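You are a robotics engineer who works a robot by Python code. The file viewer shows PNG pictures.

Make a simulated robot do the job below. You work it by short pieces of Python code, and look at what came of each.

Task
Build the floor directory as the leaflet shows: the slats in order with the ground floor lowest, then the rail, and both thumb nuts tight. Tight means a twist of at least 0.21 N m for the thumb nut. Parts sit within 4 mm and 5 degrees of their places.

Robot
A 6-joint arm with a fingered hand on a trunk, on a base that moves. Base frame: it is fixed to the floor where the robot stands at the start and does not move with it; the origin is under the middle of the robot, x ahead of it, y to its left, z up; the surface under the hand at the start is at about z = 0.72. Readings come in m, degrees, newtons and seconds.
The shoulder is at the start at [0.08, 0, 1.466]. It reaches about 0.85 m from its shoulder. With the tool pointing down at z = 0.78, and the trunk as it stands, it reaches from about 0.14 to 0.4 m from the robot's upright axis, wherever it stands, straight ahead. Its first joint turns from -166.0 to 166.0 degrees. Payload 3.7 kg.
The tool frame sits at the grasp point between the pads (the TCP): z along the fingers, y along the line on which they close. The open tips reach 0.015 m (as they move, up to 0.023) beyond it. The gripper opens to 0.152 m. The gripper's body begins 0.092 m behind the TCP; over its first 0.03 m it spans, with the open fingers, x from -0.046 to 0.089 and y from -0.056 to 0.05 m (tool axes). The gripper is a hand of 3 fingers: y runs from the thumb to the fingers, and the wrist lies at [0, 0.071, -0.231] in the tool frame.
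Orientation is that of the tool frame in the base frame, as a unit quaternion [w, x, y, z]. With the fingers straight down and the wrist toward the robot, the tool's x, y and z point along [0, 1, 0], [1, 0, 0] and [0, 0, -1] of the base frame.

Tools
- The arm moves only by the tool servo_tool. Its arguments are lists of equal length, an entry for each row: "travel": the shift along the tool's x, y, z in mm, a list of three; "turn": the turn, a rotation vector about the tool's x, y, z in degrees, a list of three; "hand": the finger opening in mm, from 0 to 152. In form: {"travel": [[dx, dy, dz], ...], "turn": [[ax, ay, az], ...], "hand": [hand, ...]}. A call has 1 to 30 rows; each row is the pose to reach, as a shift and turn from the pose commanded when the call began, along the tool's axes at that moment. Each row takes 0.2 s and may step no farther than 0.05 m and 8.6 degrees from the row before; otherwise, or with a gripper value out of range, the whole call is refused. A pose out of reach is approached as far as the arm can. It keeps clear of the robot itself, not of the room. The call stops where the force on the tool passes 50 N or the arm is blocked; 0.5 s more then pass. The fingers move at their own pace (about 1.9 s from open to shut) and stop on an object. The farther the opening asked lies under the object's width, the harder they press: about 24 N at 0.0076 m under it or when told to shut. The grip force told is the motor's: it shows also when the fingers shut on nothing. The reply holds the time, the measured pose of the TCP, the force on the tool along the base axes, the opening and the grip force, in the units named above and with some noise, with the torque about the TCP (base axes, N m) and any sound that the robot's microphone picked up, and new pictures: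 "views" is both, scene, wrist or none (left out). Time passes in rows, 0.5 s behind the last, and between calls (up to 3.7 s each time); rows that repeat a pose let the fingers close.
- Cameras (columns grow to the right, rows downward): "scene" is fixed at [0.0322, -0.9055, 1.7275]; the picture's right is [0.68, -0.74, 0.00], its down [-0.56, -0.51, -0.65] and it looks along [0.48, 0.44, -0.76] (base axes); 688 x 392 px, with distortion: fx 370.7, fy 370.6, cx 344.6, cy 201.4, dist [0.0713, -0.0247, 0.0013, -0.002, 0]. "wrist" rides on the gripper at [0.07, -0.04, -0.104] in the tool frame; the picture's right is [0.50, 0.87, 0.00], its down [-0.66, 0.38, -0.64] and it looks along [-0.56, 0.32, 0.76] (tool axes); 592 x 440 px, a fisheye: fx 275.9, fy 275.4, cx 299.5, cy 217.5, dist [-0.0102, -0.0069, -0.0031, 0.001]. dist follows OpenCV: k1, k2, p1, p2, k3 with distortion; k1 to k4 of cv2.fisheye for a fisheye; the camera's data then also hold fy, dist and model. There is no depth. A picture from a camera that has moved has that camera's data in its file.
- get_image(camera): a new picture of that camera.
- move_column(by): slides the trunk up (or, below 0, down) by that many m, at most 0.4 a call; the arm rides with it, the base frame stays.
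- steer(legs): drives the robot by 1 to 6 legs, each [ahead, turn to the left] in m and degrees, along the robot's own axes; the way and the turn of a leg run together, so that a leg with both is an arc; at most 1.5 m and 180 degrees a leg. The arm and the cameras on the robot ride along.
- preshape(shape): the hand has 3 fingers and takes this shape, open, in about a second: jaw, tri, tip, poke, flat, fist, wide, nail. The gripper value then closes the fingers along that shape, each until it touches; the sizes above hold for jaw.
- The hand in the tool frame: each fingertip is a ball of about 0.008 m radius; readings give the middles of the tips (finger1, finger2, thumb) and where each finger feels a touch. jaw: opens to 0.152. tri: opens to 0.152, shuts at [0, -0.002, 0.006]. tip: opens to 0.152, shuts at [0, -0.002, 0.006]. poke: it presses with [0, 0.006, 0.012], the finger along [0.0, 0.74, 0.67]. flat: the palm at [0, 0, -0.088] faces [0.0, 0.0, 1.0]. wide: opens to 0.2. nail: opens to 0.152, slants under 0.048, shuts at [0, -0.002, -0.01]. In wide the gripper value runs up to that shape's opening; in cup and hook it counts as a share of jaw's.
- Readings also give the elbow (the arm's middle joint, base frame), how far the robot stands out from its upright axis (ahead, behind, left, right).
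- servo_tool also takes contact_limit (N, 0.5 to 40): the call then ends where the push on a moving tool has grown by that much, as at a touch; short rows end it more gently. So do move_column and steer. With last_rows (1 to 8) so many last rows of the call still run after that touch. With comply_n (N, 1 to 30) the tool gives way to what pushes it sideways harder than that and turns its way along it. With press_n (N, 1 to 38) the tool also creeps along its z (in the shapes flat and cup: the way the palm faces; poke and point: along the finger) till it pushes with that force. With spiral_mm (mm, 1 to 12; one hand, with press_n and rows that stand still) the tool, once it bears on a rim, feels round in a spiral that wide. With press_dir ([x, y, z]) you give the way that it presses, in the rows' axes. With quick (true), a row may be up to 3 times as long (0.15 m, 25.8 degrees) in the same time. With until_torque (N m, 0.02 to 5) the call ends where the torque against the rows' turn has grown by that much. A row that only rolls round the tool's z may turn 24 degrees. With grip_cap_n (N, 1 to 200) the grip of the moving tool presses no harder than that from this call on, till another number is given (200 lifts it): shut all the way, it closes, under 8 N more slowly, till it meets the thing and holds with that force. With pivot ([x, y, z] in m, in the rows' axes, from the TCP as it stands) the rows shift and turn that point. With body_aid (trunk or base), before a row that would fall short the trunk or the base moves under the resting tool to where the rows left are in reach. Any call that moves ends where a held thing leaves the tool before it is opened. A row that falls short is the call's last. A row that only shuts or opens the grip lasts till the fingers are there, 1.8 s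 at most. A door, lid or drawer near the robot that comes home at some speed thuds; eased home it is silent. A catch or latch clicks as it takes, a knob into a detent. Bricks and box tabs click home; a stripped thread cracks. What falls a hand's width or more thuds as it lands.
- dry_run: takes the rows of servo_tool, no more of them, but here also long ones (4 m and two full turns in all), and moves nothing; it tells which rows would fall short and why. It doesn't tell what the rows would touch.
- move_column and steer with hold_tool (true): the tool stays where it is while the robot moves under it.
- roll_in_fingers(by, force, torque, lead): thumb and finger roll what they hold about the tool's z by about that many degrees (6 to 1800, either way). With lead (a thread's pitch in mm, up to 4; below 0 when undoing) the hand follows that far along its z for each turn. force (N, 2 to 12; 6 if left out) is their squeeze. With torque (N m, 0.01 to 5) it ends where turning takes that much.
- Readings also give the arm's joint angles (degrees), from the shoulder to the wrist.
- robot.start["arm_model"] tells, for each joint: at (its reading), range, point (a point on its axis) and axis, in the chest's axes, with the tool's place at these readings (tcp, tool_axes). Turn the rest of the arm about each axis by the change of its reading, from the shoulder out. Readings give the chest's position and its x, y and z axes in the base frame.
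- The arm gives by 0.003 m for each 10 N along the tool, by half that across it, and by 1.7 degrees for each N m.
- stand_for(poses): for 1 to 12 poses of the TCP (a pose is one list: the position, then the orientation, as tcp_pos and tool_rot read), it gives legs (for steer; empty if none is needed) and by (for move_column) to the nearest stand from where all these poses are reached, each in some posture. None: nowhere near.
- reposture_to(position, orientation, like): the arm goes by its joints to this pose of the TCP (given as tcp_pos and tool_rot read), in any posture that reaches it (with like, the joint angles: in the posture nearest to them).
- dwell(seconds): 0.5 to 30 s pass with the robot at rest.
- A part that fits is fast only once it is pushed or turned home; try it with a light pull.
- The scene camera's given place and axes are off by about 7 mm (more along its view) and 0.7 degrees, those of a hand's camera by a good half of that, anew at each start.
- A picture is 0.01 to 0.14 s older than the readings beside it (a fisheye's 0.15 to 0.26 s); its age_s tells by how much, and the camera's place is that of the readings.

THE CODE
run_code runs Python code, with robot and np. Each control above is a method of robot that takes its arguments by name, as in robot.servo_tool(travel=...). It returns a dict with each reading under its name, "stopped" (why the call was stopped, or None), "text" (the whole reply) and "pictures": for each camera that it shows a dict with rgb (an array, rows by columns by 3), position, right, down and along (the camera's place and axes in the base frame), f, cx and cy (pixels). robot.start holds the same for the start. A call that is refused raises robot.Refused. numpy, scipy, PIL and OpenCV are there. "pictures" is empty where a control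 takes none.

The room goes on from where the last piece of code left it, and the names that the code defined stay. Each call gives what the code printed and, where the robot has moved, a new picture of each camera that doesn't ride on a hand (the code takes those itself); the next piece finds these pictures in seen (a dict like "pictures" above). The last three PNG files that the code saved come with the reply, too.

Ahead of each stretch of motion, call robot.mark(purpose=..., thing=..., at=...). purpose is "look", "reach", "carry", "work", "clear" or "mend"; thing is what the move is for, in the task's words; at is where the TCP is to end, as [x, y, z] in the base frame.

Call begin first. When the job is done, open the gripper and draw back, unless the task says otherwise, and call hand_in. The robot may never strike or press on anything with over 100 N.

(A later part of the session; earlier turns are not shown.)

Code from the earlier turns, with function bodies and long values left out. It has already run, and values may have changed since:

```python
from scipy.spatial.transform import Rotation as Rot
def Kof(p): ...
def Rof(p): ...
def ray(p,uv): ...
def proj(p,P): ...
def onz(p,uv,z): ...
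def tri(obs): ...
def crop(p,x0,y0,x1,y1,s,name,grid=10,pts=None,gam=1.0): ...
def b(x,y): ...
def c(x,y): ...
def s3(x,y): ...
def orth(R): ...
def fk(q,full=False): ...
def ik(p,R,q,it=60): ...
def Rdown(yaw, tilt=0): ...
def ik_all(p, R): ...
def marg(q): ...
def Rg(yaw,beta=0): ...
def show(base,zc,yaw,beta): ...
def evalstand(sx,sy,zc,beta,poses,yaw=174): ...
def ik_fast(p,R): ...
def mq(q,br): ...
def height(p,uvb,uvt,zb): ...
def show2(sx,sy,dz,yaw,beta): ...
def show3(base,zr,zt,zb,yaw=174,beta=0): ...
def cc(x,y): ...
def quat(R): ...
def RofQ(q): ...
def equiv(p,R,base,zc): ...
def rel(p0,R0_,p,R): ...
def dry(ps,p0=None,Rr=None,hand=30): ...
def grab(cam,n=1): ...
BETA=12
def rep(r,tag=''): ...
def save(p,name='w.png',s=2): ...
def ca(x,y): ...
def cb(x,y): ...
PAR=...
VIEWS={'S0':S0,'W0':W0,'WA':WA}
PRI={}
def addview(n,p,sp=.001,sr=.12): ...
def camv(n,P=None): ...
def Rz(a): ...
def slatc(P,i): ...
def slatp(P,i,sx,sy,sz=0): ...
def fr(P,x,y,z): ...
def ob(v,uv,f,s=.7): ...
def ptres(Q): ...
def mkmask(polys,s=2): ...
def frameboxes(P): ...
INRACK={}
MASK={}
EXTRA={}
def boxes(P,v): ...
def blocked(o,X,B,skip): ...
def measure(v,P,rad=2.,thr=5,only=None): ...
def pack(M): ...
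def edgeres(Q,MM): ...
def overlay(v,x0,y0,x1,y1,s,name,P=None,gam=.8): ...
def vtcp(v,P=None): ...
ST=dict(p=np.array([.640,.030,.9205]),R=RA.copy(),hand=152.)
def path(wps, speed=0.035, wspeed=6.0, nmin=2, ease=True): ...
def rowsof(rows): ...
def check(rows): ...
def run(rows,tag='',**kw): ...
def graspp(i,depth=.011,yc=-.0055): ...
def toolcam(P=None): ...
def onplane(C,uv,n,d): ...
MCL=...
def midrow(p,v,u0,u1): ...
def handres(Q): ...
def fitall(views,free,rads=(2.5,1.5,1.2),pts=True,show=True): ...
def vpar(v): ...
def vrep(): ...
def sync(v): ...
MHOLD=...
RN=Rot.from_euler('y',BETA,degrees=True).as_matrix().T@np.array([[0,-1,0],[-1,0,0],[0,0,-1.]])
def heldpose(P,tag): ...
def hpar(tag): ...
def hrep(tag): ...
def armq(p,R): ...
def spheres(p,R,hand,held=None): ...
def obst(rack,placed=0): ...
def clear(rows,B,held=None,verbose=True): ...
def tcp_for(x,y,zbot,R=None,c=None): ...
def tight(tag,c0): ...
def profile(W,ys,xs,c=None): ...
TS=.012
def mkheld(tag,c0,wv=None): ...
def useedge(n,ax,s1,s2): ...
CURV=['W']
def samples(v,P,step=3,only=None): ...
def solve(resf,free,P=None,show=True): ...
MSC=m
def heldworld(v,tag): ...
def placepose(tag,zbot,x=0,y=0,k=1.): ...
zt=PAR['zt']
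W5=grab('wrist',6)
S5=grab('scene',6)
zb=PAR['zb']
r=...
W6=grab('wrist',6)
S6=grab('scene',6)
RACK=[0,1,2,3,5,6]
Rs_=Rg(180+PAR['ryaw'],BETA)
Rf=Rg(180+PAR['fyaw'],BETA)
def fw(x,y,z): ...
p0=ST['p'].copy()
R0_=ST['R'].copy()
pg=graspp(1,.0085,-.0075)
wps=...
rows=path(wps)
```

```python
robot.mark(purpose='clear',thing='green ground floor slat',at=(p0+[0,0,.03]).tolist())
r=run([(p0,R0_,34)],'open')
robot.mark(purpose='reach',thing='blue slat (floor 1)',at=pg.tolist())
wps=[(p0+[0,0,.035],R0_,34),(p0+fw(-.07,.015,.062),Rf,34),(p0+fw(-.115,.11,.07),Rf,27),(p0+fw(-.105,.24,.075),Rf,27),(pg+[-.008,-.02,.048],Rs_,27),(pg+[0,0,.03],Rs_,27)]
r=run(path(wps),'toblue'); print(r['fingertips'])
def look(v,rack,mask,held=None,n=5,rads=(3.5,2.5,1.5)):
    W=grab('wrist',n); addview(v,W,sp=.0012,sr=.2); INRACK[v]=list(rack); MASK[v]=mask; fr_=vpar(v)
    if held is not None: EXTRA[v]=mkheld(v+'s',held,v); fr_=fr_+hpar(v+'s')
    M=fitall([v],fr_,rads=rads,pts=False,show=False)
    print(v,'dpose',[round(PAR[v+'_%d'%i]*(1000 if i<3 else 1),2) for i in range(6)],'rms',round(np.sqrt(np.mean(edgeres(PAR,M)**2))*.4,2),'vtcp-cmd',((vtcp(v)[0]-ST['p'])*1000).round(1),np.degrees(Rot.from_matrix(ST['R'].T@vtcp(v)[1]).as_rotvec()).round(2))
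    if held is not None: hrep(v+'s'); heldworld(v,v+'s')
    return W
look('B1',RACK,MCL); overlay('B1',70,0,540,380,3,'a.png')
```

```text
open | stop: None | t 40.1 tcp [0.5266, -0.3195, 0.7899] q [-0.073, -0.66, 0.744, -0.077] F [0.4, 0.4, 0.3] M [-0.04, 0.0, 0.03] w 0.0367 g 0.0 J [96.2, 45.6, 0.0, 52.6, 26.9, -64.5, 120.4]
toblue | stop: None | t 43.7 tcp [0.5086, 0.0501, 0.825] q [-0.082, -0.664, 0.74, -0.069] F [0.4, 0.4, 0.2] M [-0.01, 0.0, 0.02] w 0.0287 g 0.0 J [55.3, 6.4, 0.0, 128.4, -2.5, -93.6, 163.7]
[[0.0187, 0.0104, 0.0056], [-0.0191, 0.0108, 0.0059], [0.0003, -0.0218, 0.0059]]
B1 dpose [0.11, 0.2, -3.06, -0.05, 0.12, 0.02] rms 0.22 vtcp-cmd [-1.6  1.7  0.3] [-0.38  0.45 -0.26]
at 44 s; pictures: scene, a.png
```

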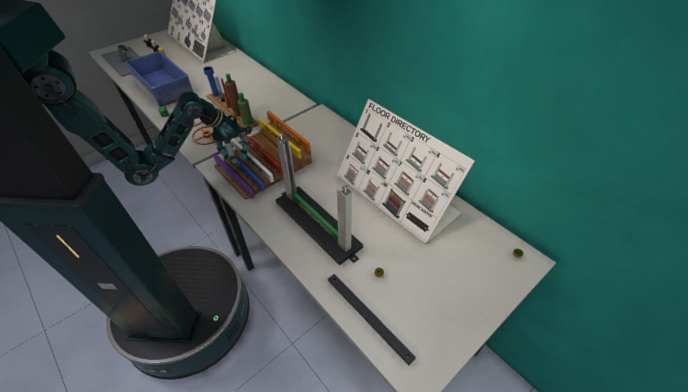

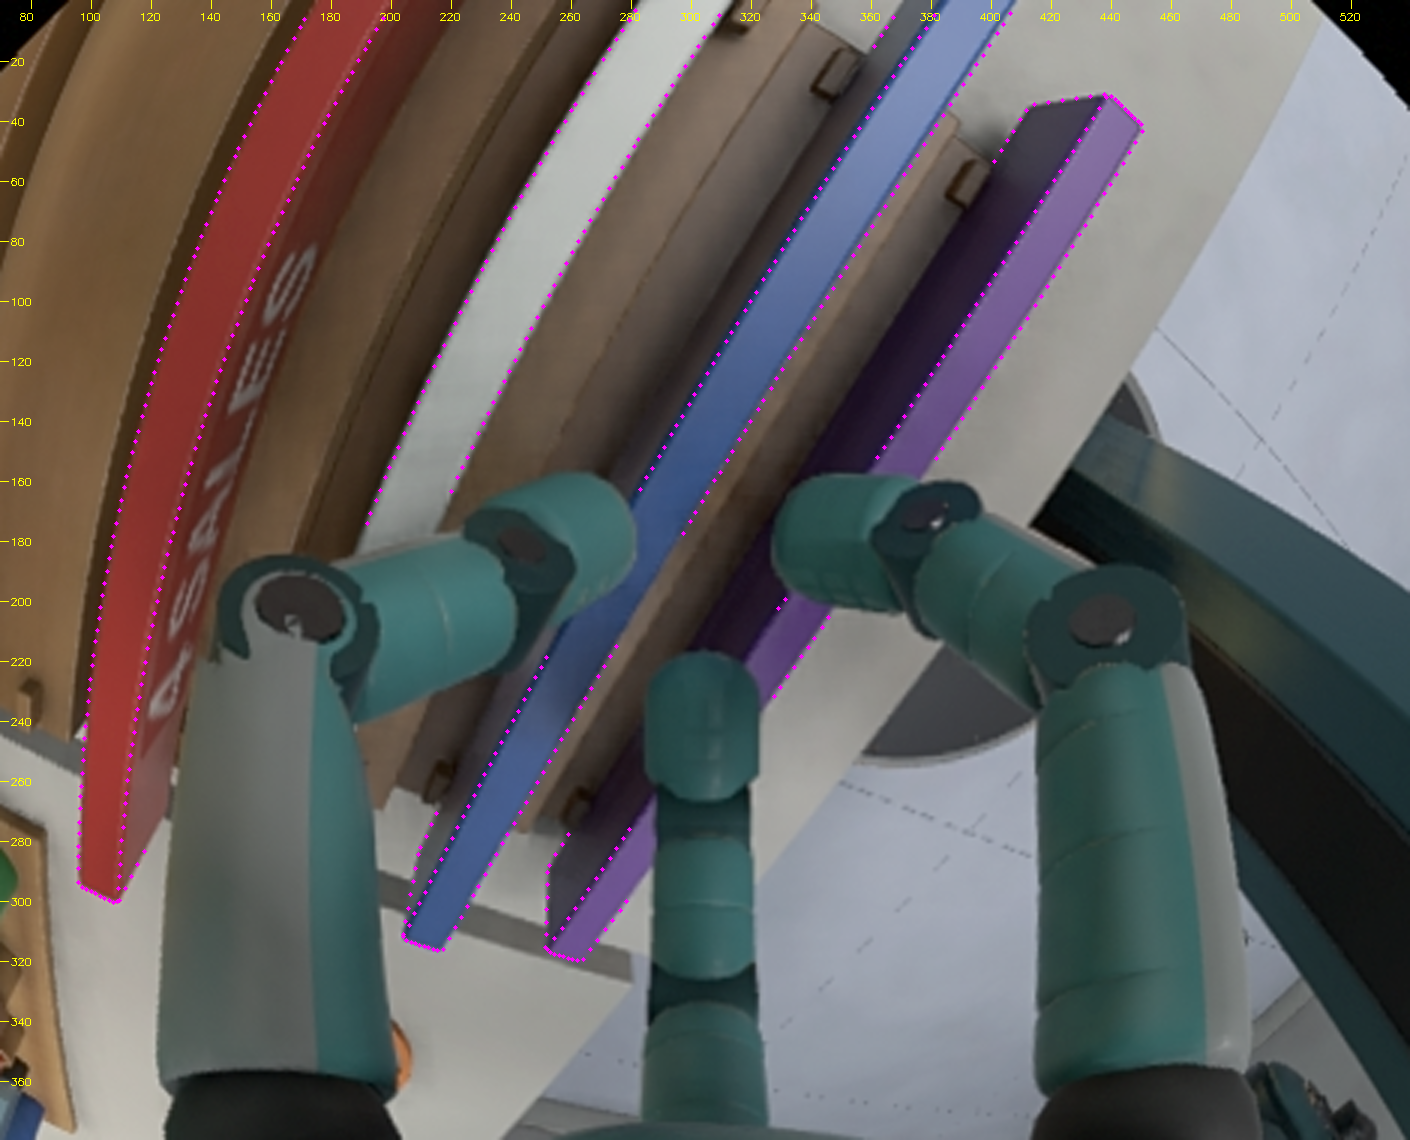

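```python
def grip(i,depth,op,yc=-.0072,limit=4):
    pg=graspp(i,depth,yc); d=ST['p'][2]-pg[2]
    rows=path([(pg+[0,0,d*.55],Rs_,op),(pg,Rs_,op)],speed=.010); rows=[(p,R,op) for p,R,h in rows]
    r=run(rows,'down',**({'contact_limit':limit} if limit else {}))
    if r['stopped'] is not None: return None
    r=run([(pg,Rs_,0)]*2,'close'); print(r['fingertips'],r.get('touch'))
    return Rs_.T@(slatc(PAR,i)-[0,0,PAR['h']/2]-pg)
sync('B1'); cH=grip(1,.0085,27); print(cH); C0=cH+[0,-.0003,0]
W=grab('wrist',4); save(W)
pg=ST['p'].copy(); RACK=[0,2,3,5,6]
wps=[(pg+[0,0,.045],Rs_,0),(tcp_for(.025,.32,.875),Rf,0),(tcp_for(.07,.24,.935),Rf,0),(tcp_for(.062,.13,1.0),Rf,0),(tcp_for(.03,.025,1.033),Rf,0),(tcp_for(0.0,0,1.033),Rf,0)]
rows=path(wps); clear(rows,obst(RACK,1),True); check(rows)
```

```text
down | stop: None | t 45.4 tcp [0.5084, 0.0472, 0.7962] q [-0.077, -0.664, 0.74, -0.072] F [0.2, -0.6, 0.9] M [-0.02, 0.01, -0.01] w 0.0284 g 0.0 J [56.3, 3.6, 0.0, 124.6, -1.5, -86.6, 163.6]
close | stop: None | t 46.7 tcp [0.5083, 0.0471, 0.7966] q [-0.077, -0.664, 0.74, -0.072] F [0.2, -0.6, 0.8] M [0.01, -0.05, 0.0] w 0.014 g 17.8 J [56.3, 3.5, 0.0, 124.7, -1.5, -86.6, 163.5]
[[0.0085, 0.005, 0.007], [-0.0137, 0.0077, 0.0063], [-0.0001, -0.0196, 0.0067]] [[0.0095, -0.0015, 0.0079], None, [0.0001, -0.0144, 0.0073]]
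[-0.0019 -0.0072  0.0149]
[0.511 0.047 0.808] clr 2 ('held', 'step1') [ 56.   5. 126.  -2. -89. 164.]
[0.511 0.047 0.839] clr 21 ('held', 'step2') [ 56.   8. 129.  -2. -96. 163.]
[0.522 0.041 0.862] clr 27 ('held', 'slat2') [  57.   13.  129.   -1. -101.  163.]
[0.55  0.026 0.881] clr 29 ('held', 'slat2') [  57.   19.  124.   -1. -102.  162.]
[0.579 0.007 0.898] clr 39 ('held', 'slat3') [  59.   26.  118.    0. -102.  162.]
[ 0.596 -0.013  0.917] clr 33 ('held', 'postL') [  61.   31.  113.    1. -103.  160.]
[ 0.611 -0.038  0.935] clr 31 ('held', 'postL') [  63.   36.  108.    3. -103.  159.]
[ 0.622 -0.065  0.954] clr 41 ('held', 'postL') [  66.   40.  103.    5. -102.  157.]
[ 0.625 -0.093  0.971] clr 48 ('finger', 'postL') [  69.   44.   99.    7. -102.  156.]
[ 0.622 -0.12   0.99 ] clr 36 ('finger', 'postL') [  72.   48.   96.    9. -103.  154.]
[ 0.616 -0.149  1.008] clr 32 ('finger', 'studL') [  75.   52.   92.   11. -103.  152.]
[ 0.609 -0.177  1.024] clr 32 ('finger', 'postL') [  78.   55.   88.   13. -103.  150.]
[ 0.602 -0.206  1.037] clr 31 ('finger', 'studL') [  82.   58.   84.   15. -102.  148.]
[ 0.592 -0.238  1.05 ] clr 32 ('finger', 'studL') [  85.   62.   78.   17. -101.  145.]
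[ 0.579 -0.269  1.061] clr 34 ('held', 'postL') [ 88.  65.  72.  19. -99. 142.]
[ 0.563 -0.295  1.066] clr 23 ('held', 'studL') [ 91.  68.  68.  21. -98. 139.]
[ 0.539 -0.313  1.066] clr 6 ('held', 'studL') [ 94.  68.  68.  23. -99. 137.]
[ 0.529 -0.318  1.066] clr 7 ('held', 'studL') [ 96.  68.  68.  24. -99. 136.]
dry: 18 every row is in reach
at 47 s; pictures: scene, w.png
```

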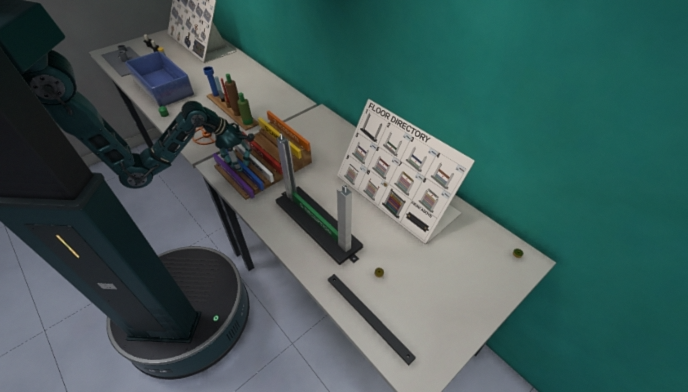

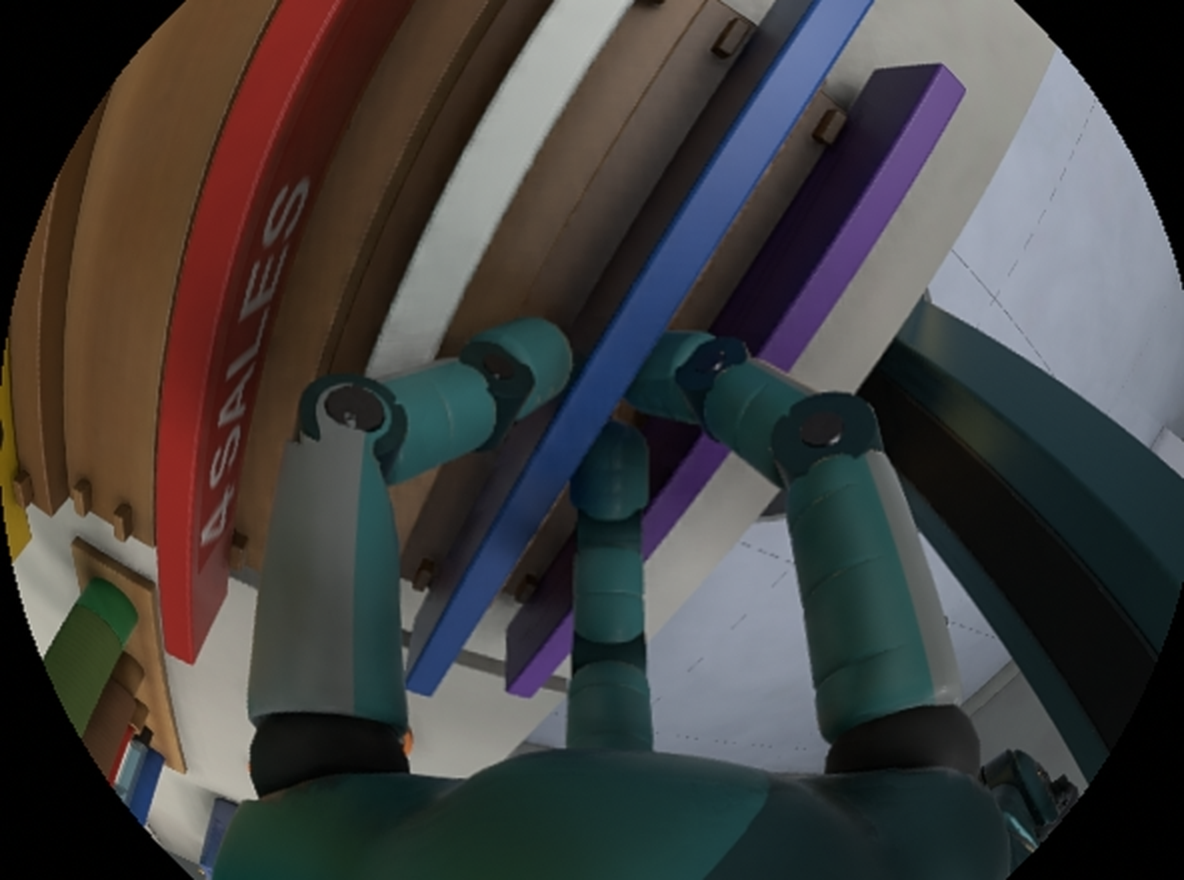

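```python
r=rep(robot.dwell(seconds=.5),'dw'); print(r['fingertips'],r.get('touch')); W=grab('wrist',4); crop(W,150,100,450,360,4,'a.png')
```

```text
dw | stop: None | t 47.2 tcp [0.5091, 0.0472, 0.7963] q [-0.077, -0.664, 0.74, -0.072] F [-0.6, 0.0, 0.0] M [0.01, 0.0, 0.02] w 0.0148 g 24.0 J [56.3, 3.5, 0.0, 124.5, -1.5, -86.4, 163.5]
[[0.0047, 0.0023, 0.0058], [-0.0056, 0.0033, 0.002], [-0.0003, -0.0187, 0.0059]] [[0.0048, -0.0014, 0.0057], None, [0.0003, -0.0144, 0.0058]]
at 47 s; pictures: scene, a.png
```

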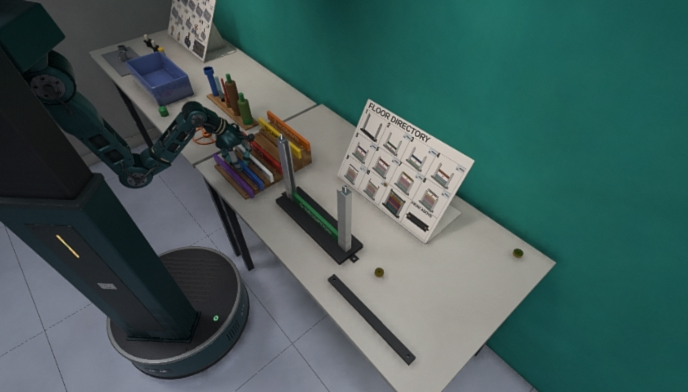

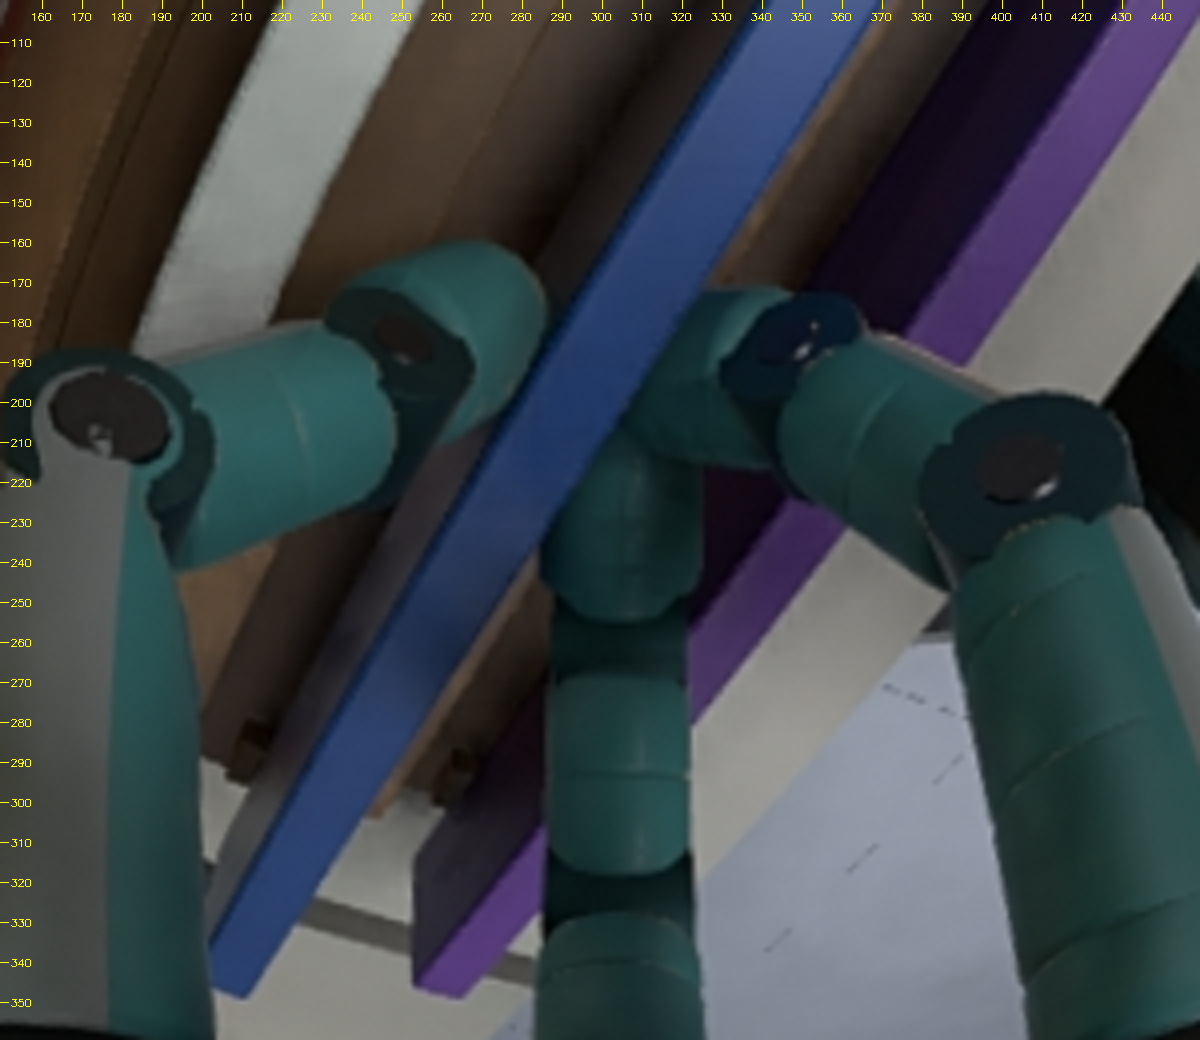

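```python
robot.mark(purpose='carry',thing='blue slat (floor 1)',at=tcp_for(0,0,PAR['zb']+.0355).tolist())
r=run([(pg+[0,0,z],Rs_,0) for z in(.006,.02,.036,.048)],'lift'); print(r['fingertips'],r.get('touch'))
look('B2',RACK,MHOLD,C0); overlay('B2',70,0,540,380,3,'a.png')
```

```text
lift | stop: None | t 48.4 tcp [0.5117, 0.0463, 0.8427] q [-0.077, -0.664, 0.74, -0.072] F [-0.6, 0.9, -0.3] M [-0.01, 0.06, -0.01] w 0.0148 g 24.3 J [56.1, 8.9, 0.0, 130.1, -1.6, -97.4, 163.4]
[[0.0047, 0.0023, 0.0058], [-0.0056, 0.0033, 0.002], [-0.0003, -0.0187, 0.0059]] [[0.0038, -0.0014, 0.0057], None, [0.0004, -0.014, 0.006]]
B2 dpose [0.65, -2.12, 3.38, -0.05, -0.18, -0.15] rms 0.22 vtcp-cmd [ 1.2  0.4 -4.6] [ 0.43 -0.   -0.1 ]
B2s held [-3.07 -7.14 17.45  0.23 -0.33 -0.57]
L bottom [-55.6 491.1 804.8] top [-56.  490.9 840.1]
R bottom [-57.3 232.2 803.7] top [-57.8 232.1 839. ]
rot [ 0.24 -0.74 -0.38]
at 48 s; pictures: scene, a.png
```

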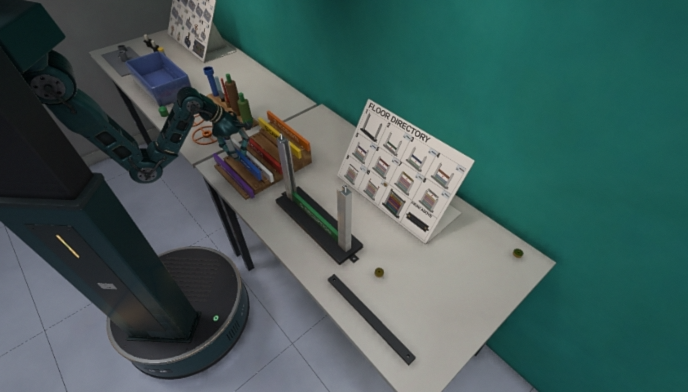

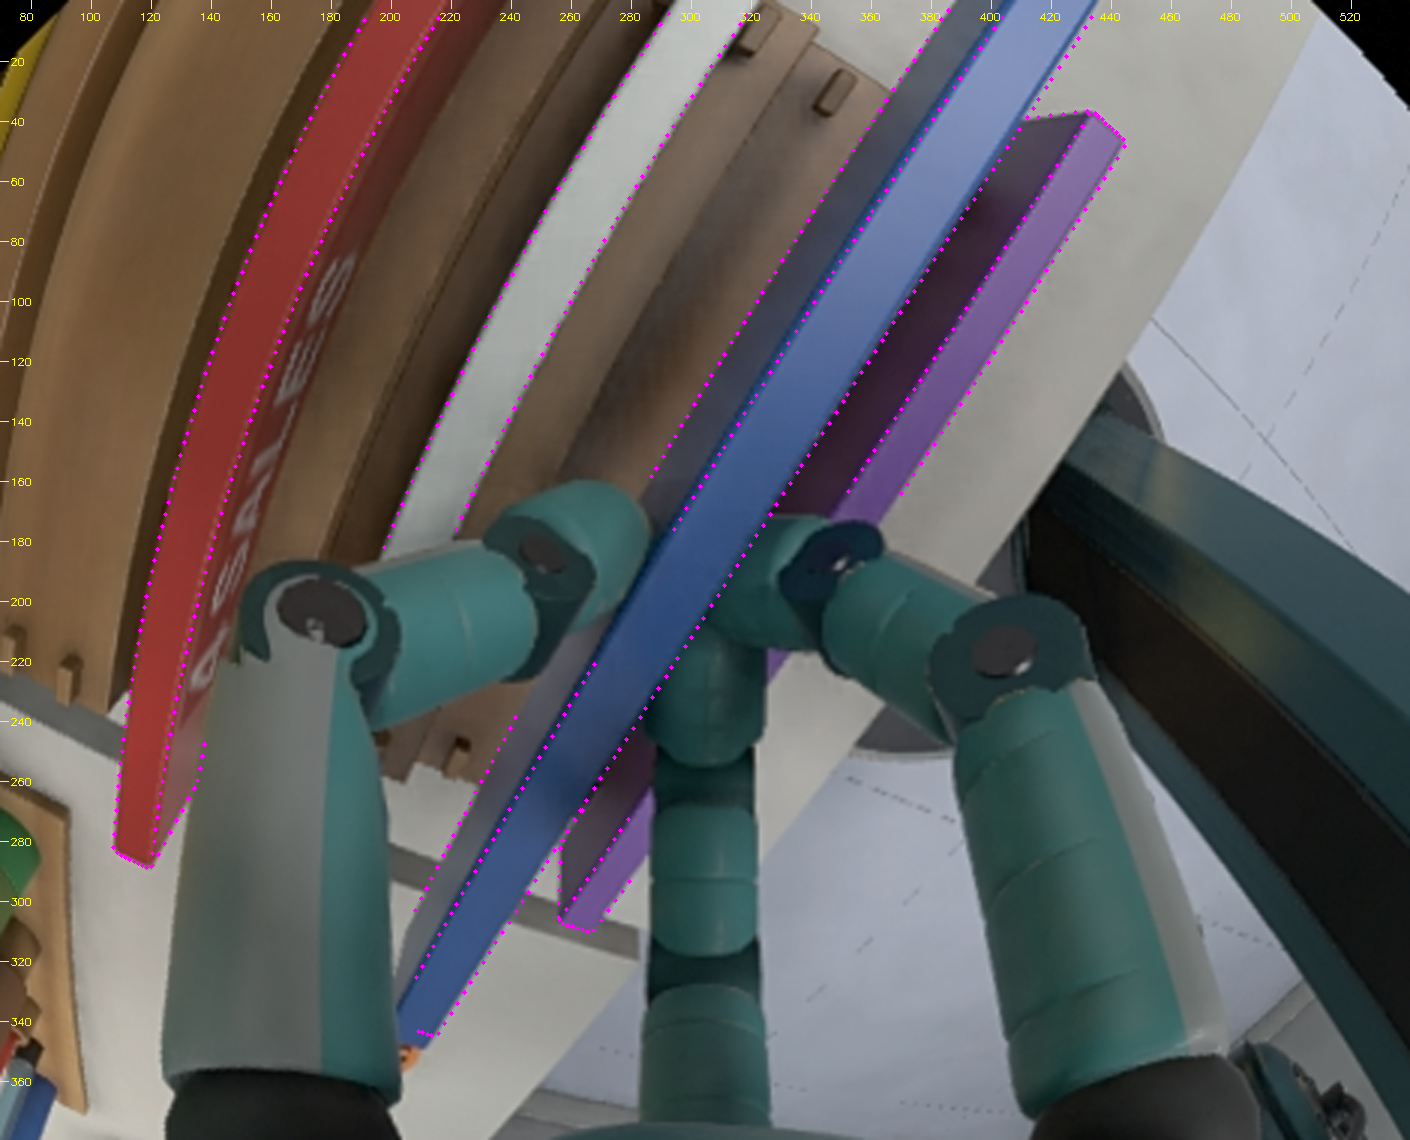

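```python
def useedge(n,ax,s1,s2):
    if n[:4] in('step','stud'): return False
    if n=='held' and ax==1 and s1==1 and s2==1 and CURV[0][0]!='S': return False
    if n[:4]=='post' and ax==2 and s1!=0 and (s2==(-1 if n[-1]=='L' else 1)): return False
    if n[:4]=='wall' and (ax!=2 or s2==(1 if n[-1]=='L' else -1)): return False
    return True
look('B2',RACK,MHOLD,C0,rads=(4,3,2,1.5)); overlay('B2',70,0,540,380,3,'a.png')
```

```text
B2 dpose [0.66, -2.09, 3.38, -0.04, -0.18, -0.15] rms 0.19 vtcp-cmd [ 1.2  0.4 -4.6] [ 0.44  0.   -0.1 ]
B2s held [-3.   -8.36 13.86  0.4   1.65 -0.62]
L bottom [-54.9 491.8 808.7] top [-54.1 491.6 843.9]
R bottom [-56.8 232.9 806.9] top [-56.1 232.7 842.2]
rot [ 0.39  1.24 -0.42]
at 48 s; pictures: a.png
```

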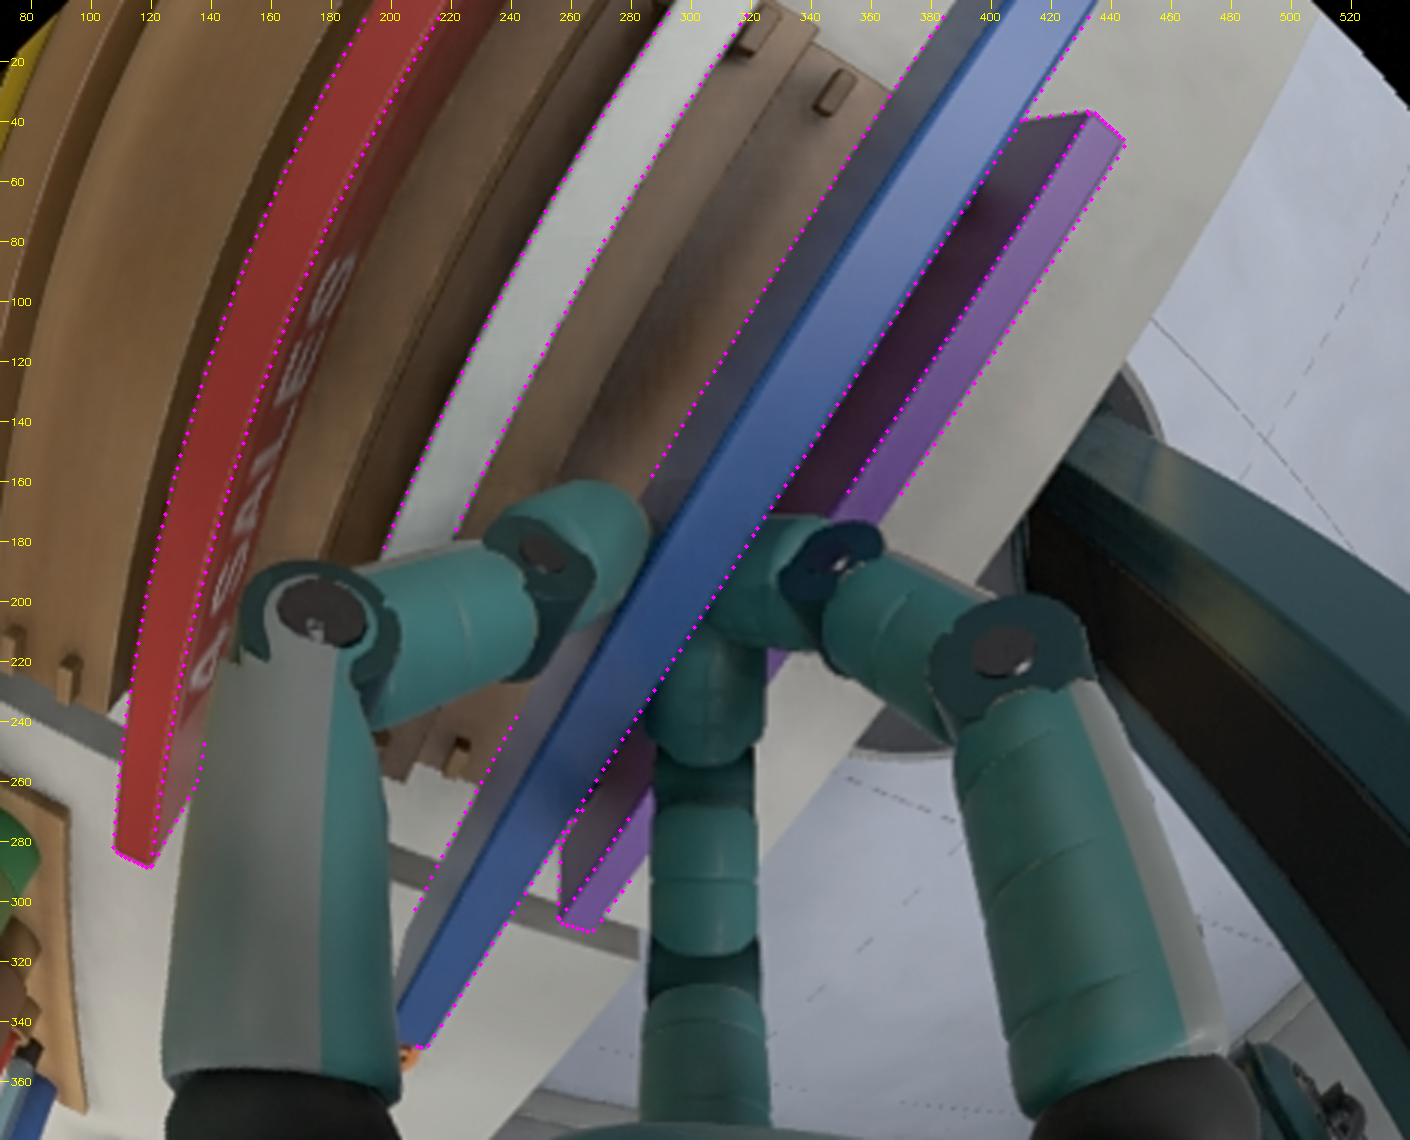

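```python
C0=np.array([-.0026,-.008,.0142])
def hover(tag,zbot=1.030):
    return (*placepose(tag,zbot),0)
wps=[(tcp_for(.025,.32,.875),Rf,0),(tcp_for(.07,.24,.935),Rf,0),(tcp_for(.062,.13,1.0),Rf,0),(tcp_for(.03,.02,1.034),Rf,0),hover('B2s',1.032)]
rows=path(wps); rows.append(rows[-1]); print(clear(rows,obst(RACK,1),True,False)); check(rows)
r=run(rows,'carry'); print(r['fingertips'],r.get('touch'))
def stackboxes(n):
    def f(P,v): return {'stk%d'%k:(fr(P,0,0,P['zb']+(k+.5)*HS),Rz(P['fyaw']),np.array([TS/2,P['L']/2,HS/2])) for k in range(n)}
    return f
HS=.0358; NPL=1
_boxes=boxes; STACK={}
def boxes(P,v):
    B=_boxes(P,v)
    if STACK.get(v): B.update(stackboxes(STACK[v])(P,v))
    return B
_ue=useedge
def useedge(n,ax,s1,s2): return False if n[:3]=='stk' else _ue(n,ax,s1,s2)
STACK['B3']=1
look('B3',RACK,MHOLD,C0,rads=(3,2,1.5)); overlay('B3',130,0,480,380,3,'a.png')
```

```text
[0.0227 0.0195 0.0344 0.0365 0.0317 0.0359 0.0483 0.0364 0.0308 0.0308 0.0303 0.0312 0.0353 0.0249 0.0068 0.0071 0.009 ]
dry: 17 every row is in reach
carry | stop: None | t 52.3 tcp [0.5245, -0.3183, 1.0614] q [-0.069, -0.666, 0.738, -0.085] F [-0.7, 0.1, -2.2] M [-0.01, 0.02, -0.01] w 0.0147 g 23.5 J [96.6, 65.6, 0.0, 71.5, 25.8, -99.6, 136.3]
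[[0.0047, 0.0023, 0.0058], [-0.0056, 0.0033, 0.002], [-0.0003, -0.0187, 0.0059]] [[0.0033, -0.0002, 0.006], None, [-0.0003, -0.0156, 0.0061]]
B3 dpose [-0.74, -0.64, 0.54, -0.07, -0.06, -0.09] rms 0.26 vtcp-cmd [-0.5  0.2 -3.1] [ 0.23 -0.14 -0.01]
B3s held [-3.33 -8.62 13.5   0.27  1.58 -0.52]
L bottom [  -0.4  130.1 1029.3] top [  -0.6  130.1 1064.6]
R bottom [   0.2 -128.8 1029.2] top [   0.1 -128.8 1064.5]
rot [ 0.01 -0.29  0.15]
at 52 s; pictures: scene, a.png
```

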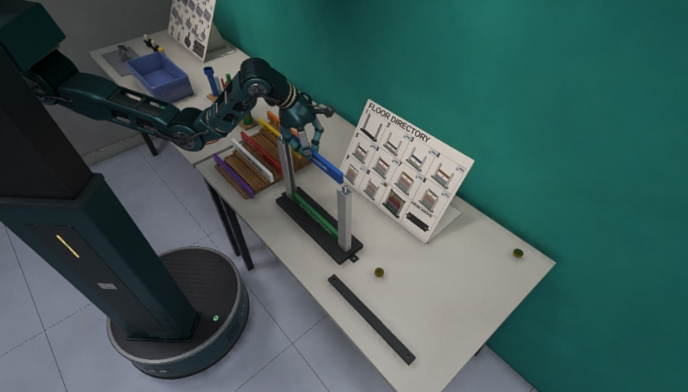

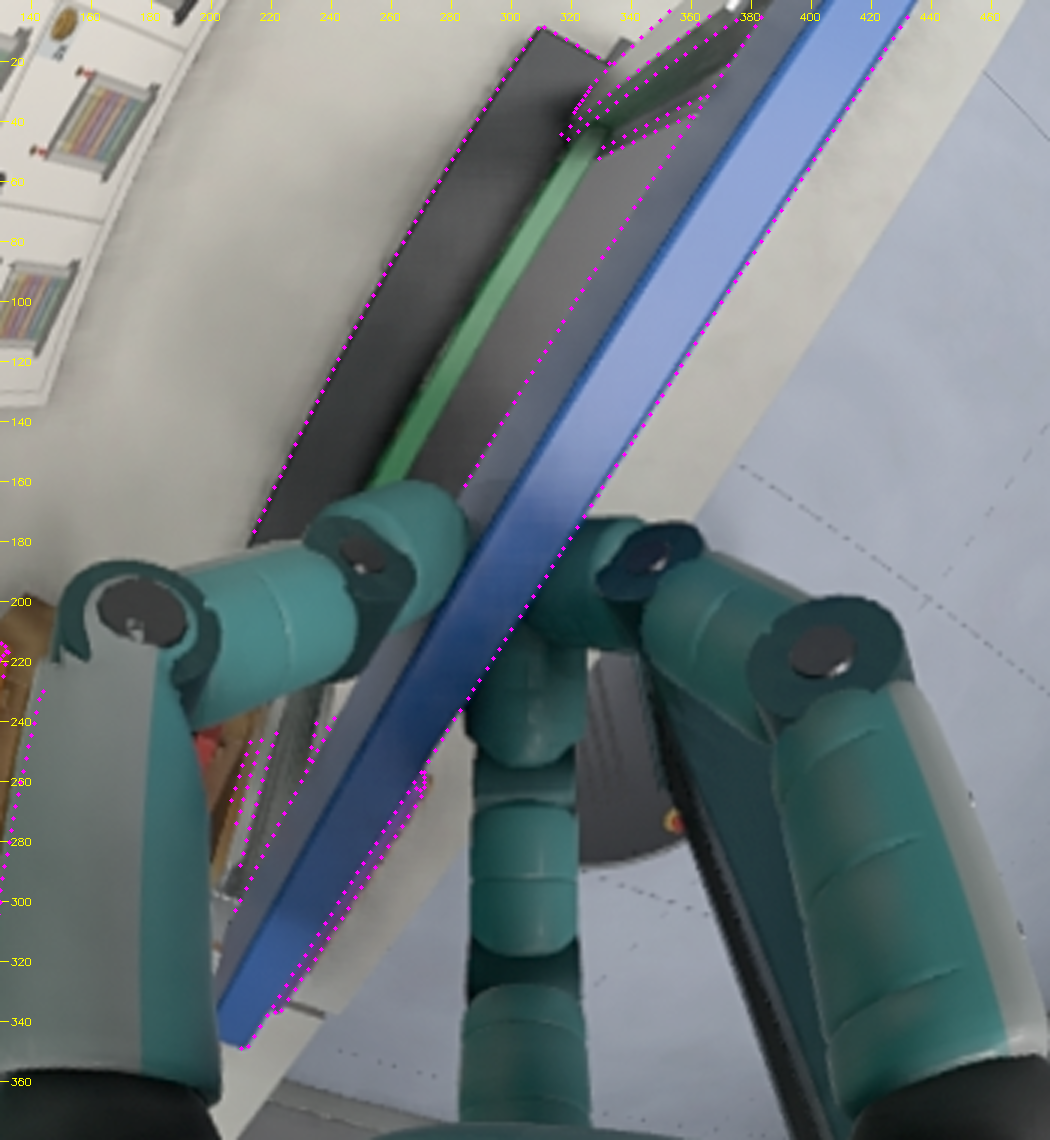

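```python
def insert(v,n,guard=True):
    tag=v+'s'; sync(v); zt=PAR['zt']; zs=PAR['zb']+n*HS
    zin=max(zt-.016,zs+.006)
    r=run(path([(*placepose(tag,zin),0)],speed=.005,ease=False),'enter',contact_limit=3)
    if r['stopped']: return r
    xk=.0008*(zt-zs)/.254
    if zin-zs>.012:
        r=run(path([(*placepose(tag,zs+.005,x=xk),0)],speed=.022),'slide')
        if r['stopped'] or abs(r['ft_force'][2])>6: return r
    r=run(path([(*placepose(tag,zs-.005,x=xk),0)],speed=.002,ease=False),'seat',contact_limit=3)
    c_,Rh=heldpose(PAR,tag); print('bottom z by reading',(np.array(r['tcp_pos'])+RofQ(r['tool_rot'])@c_)[2]-PAR['h']/2,'expected',zs)
    return r
r=insert('B3',1)
STACK['B4']=1; look('B4',RACK,MHOLD,heldpose(PAR,'B3s')[0],rads=(3,2,1.5)); overlay('B4',130,0,560,400,3,'a.png')
```

```text
enter | stop: stopped in row 7: the force on the tool changed by as much as was asked; the commanded pose now lies on the row's line, as far along as the tool got | t 54.3 tcp [0.5257, -0.32, 1.0352] q [-0.069, -0.666, 0.738, -0.085] F [0.5, 3.8, -0.6] M [0.0, 0.02, -0.02] w 0.0148 g 24.0 J [96.7, 62.9, 0.0, 71.0, 25.6, -96.8, 134.9]
clock: 54.3
tcp_pos: [0.5257, -0.32, 1.0352]
tool_rot: [-0.069, -0.666, 0.738, -0.085]
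ft_force: [0.5, 3.8, -0.6]
moment: [0.0, 0.02, -0.02]
gripper_width: 0.0148
finger_force: 24.0
shape: jaw
fingertips: [[0.0047, 0.0023, 0.0058], [-0.0056, 0.0033, 0.002], [-0.0003, -0.0187, 0.0059]]
touch: [[0.0034, -0.0002, 0.0062], -, [-0.0005, -0.0153, 0.0056]]
joint angles: [96.7, 62.9, 0.0, 71.0, 25.6, -96.8, 134.9]
elbow: [0.3406, -0.0835, 1.1019]
joints allow a turn about the tool's z of: [40.0, -60.0]
trunk travel left (down, up): [-0.586, 0.254]
robot x, y, heading: [0.1104, 0.1406, 38.4]
stands out
B4 dpose [0.41, 0.49, -1.04, -0.01, -0.02, 0.01] rms 0.24 vtcp-cmd [ 1.6 -1.3 -0.4] [-0.05 -0.04  0.07]
B4s held [-3.34 -8.73 13.52  0.    1.81 -1.  ]
L bottom [   1.6  127.6 1002.7] top [   1.6  127.9 1038. ]
R bottom [  -0.1 -131.3 1004.4] top [  -0.1 -131.  1039.6]
rot [-0.36 -0.08 -0.38]
at 54 s; pictures: scene, a.png
```

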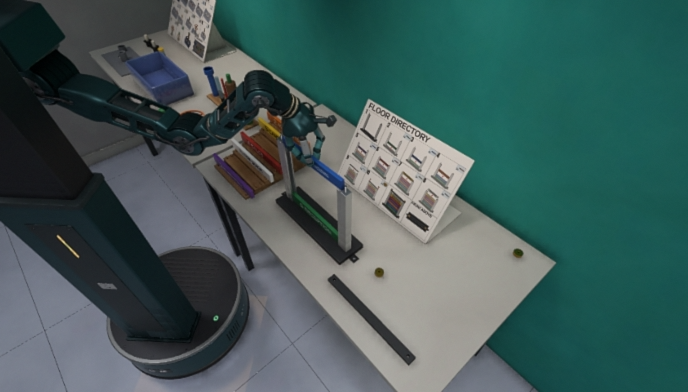

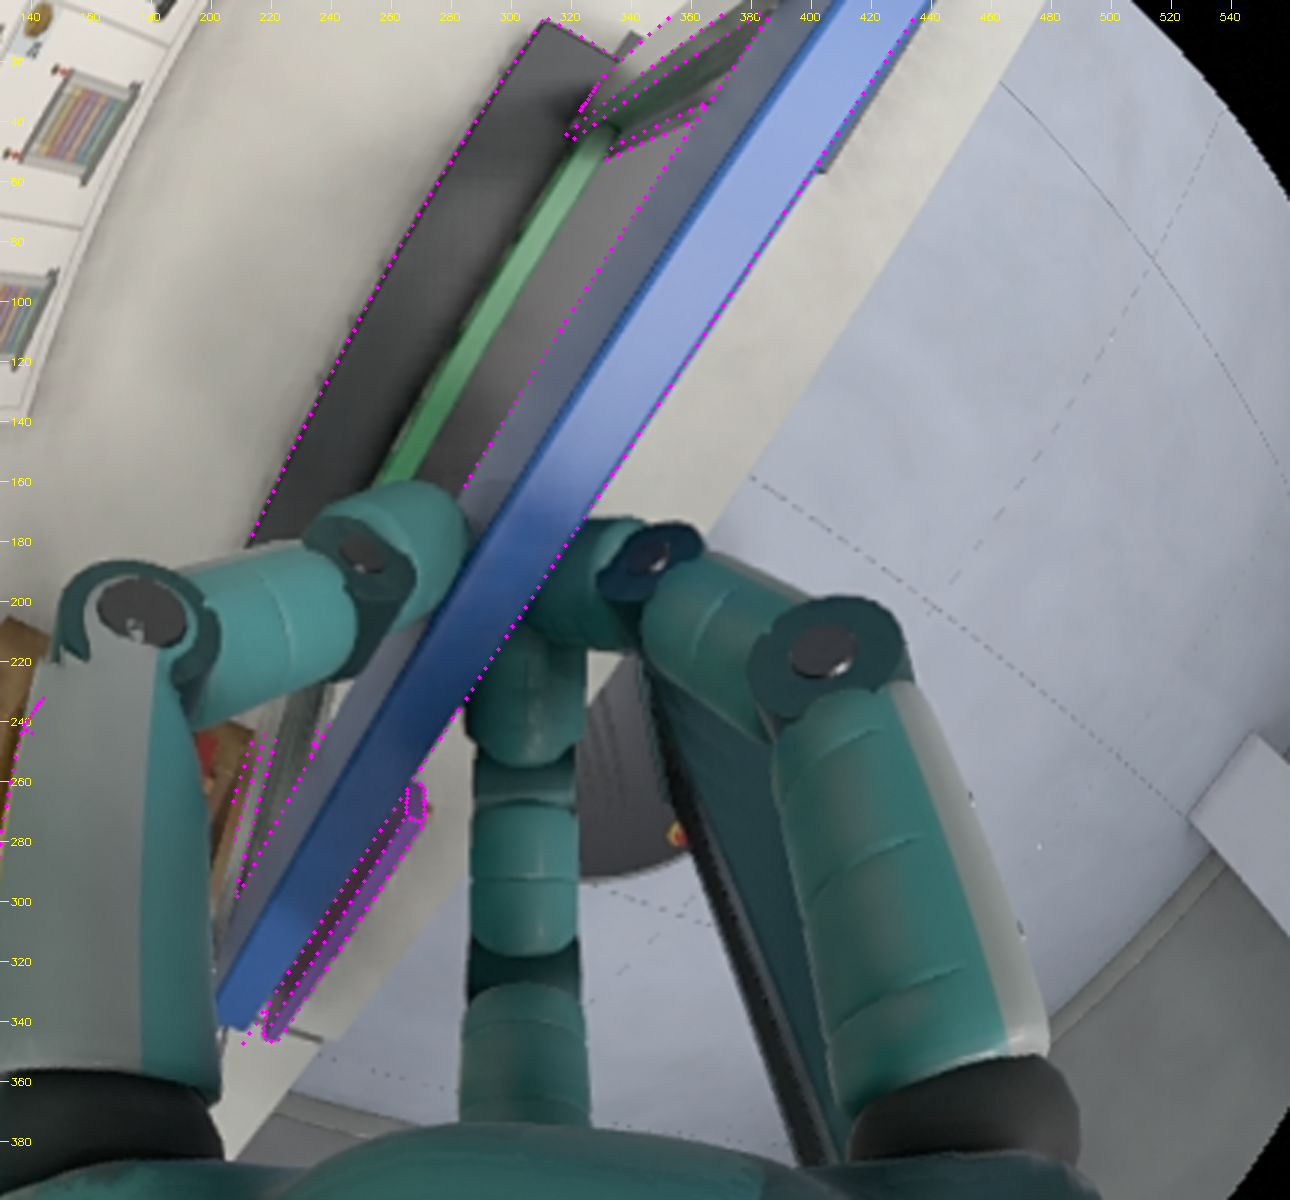

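```python
r=rep(robot.dwell(seconds=.5),'dw'); print(r.get('mean force'))
def look2(v,rack,c0,pitch=0,sp=2.,n=0,rads=(3,2,1.5),scene=True):
    W=grab('wrist',5); addview(v,W,sp=.0012,sr=.2); INRACK[v]=list(rack); MASK[v]=MHOLD; STACK[v]=n; tag=v+'s'
    EXTRA[v]=mkheld(tag,c0,v); PRI[tag+'_h3']=(pitch,sp); PAR[tag+'_h3']=pitch; vs=[v]
    if scene:
        sv='S'+v; addview(sv,grab('scene',6)); INRACK[sv]=[]; MASK[sv]=MSC; EXTRA[sv]=EXTRA[v]; STACK[sv]=n; vs.append(sv)
    M=fitall(vs,vpar(v)+hpar(tag),rads=rads,pts=False,show=False)
    print(v,'dpose',[round(PAR[v+'_%d'%i]*(1000 if i<3 else 1),2) for i in range(6)],'rms',round(np.sqrt(np.mean(edgeres(PAR,M)**2))*.4,2),'vtcp-cmd',((vtcp(v)[0]-ST['p'])*1000).round(1),np.degrees(Rot.from_matrix(ST['R'].T@vtcp(v)[1]).as_rotvec()).round(2))
    hrep(tag); heldworld(v,tag)
look2('B5',RACK,heldpose(PAR,'B3s')[0],pitch=-2.3,n=1)
overlay('B5',190,220,290,370,7,'a.png'); overlay('SB5',300,150,370,210,14,'b.png'); crop(VIEWS['SB5'],270,130,370,220,10,'c.png')
```

```text
dw | stop: None | t 54.8 tcp [0.5256, -0.32, 1.0353] q [-0.069, -0.666, 0.738, -0.085] F [0.8, 2.6, -0.3] M [0.02, -0.01, 0.06] w 0.0148 g 24.0 J [96.7, 62.9, 0.0, 71.0, 25.6, -96.8, 134.9]
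[0.14, 2.49, -0.74]
B5 dpose [0.62, -0.08, -0.51, -0.12, -0.04, 0.01] rms 0.21 vtcp-cmd [ 1.3 -1.4 -0.9] [-0.09 -0.15  0.08]
B5s held [-3.07 -8.68 13.54 -2.48  1.87 -0.36]
L bottom [ -0.  126.4 996.9] top [  -0.   128.1 1032.2]
R bottom [   0.9 -132.2 1009.3] top [   0.9 -130.5 1044.5]
rot [-2.74  0.01  0.2 ]
at 55 s; pictures: scene, a.png, b.png, c.png
```

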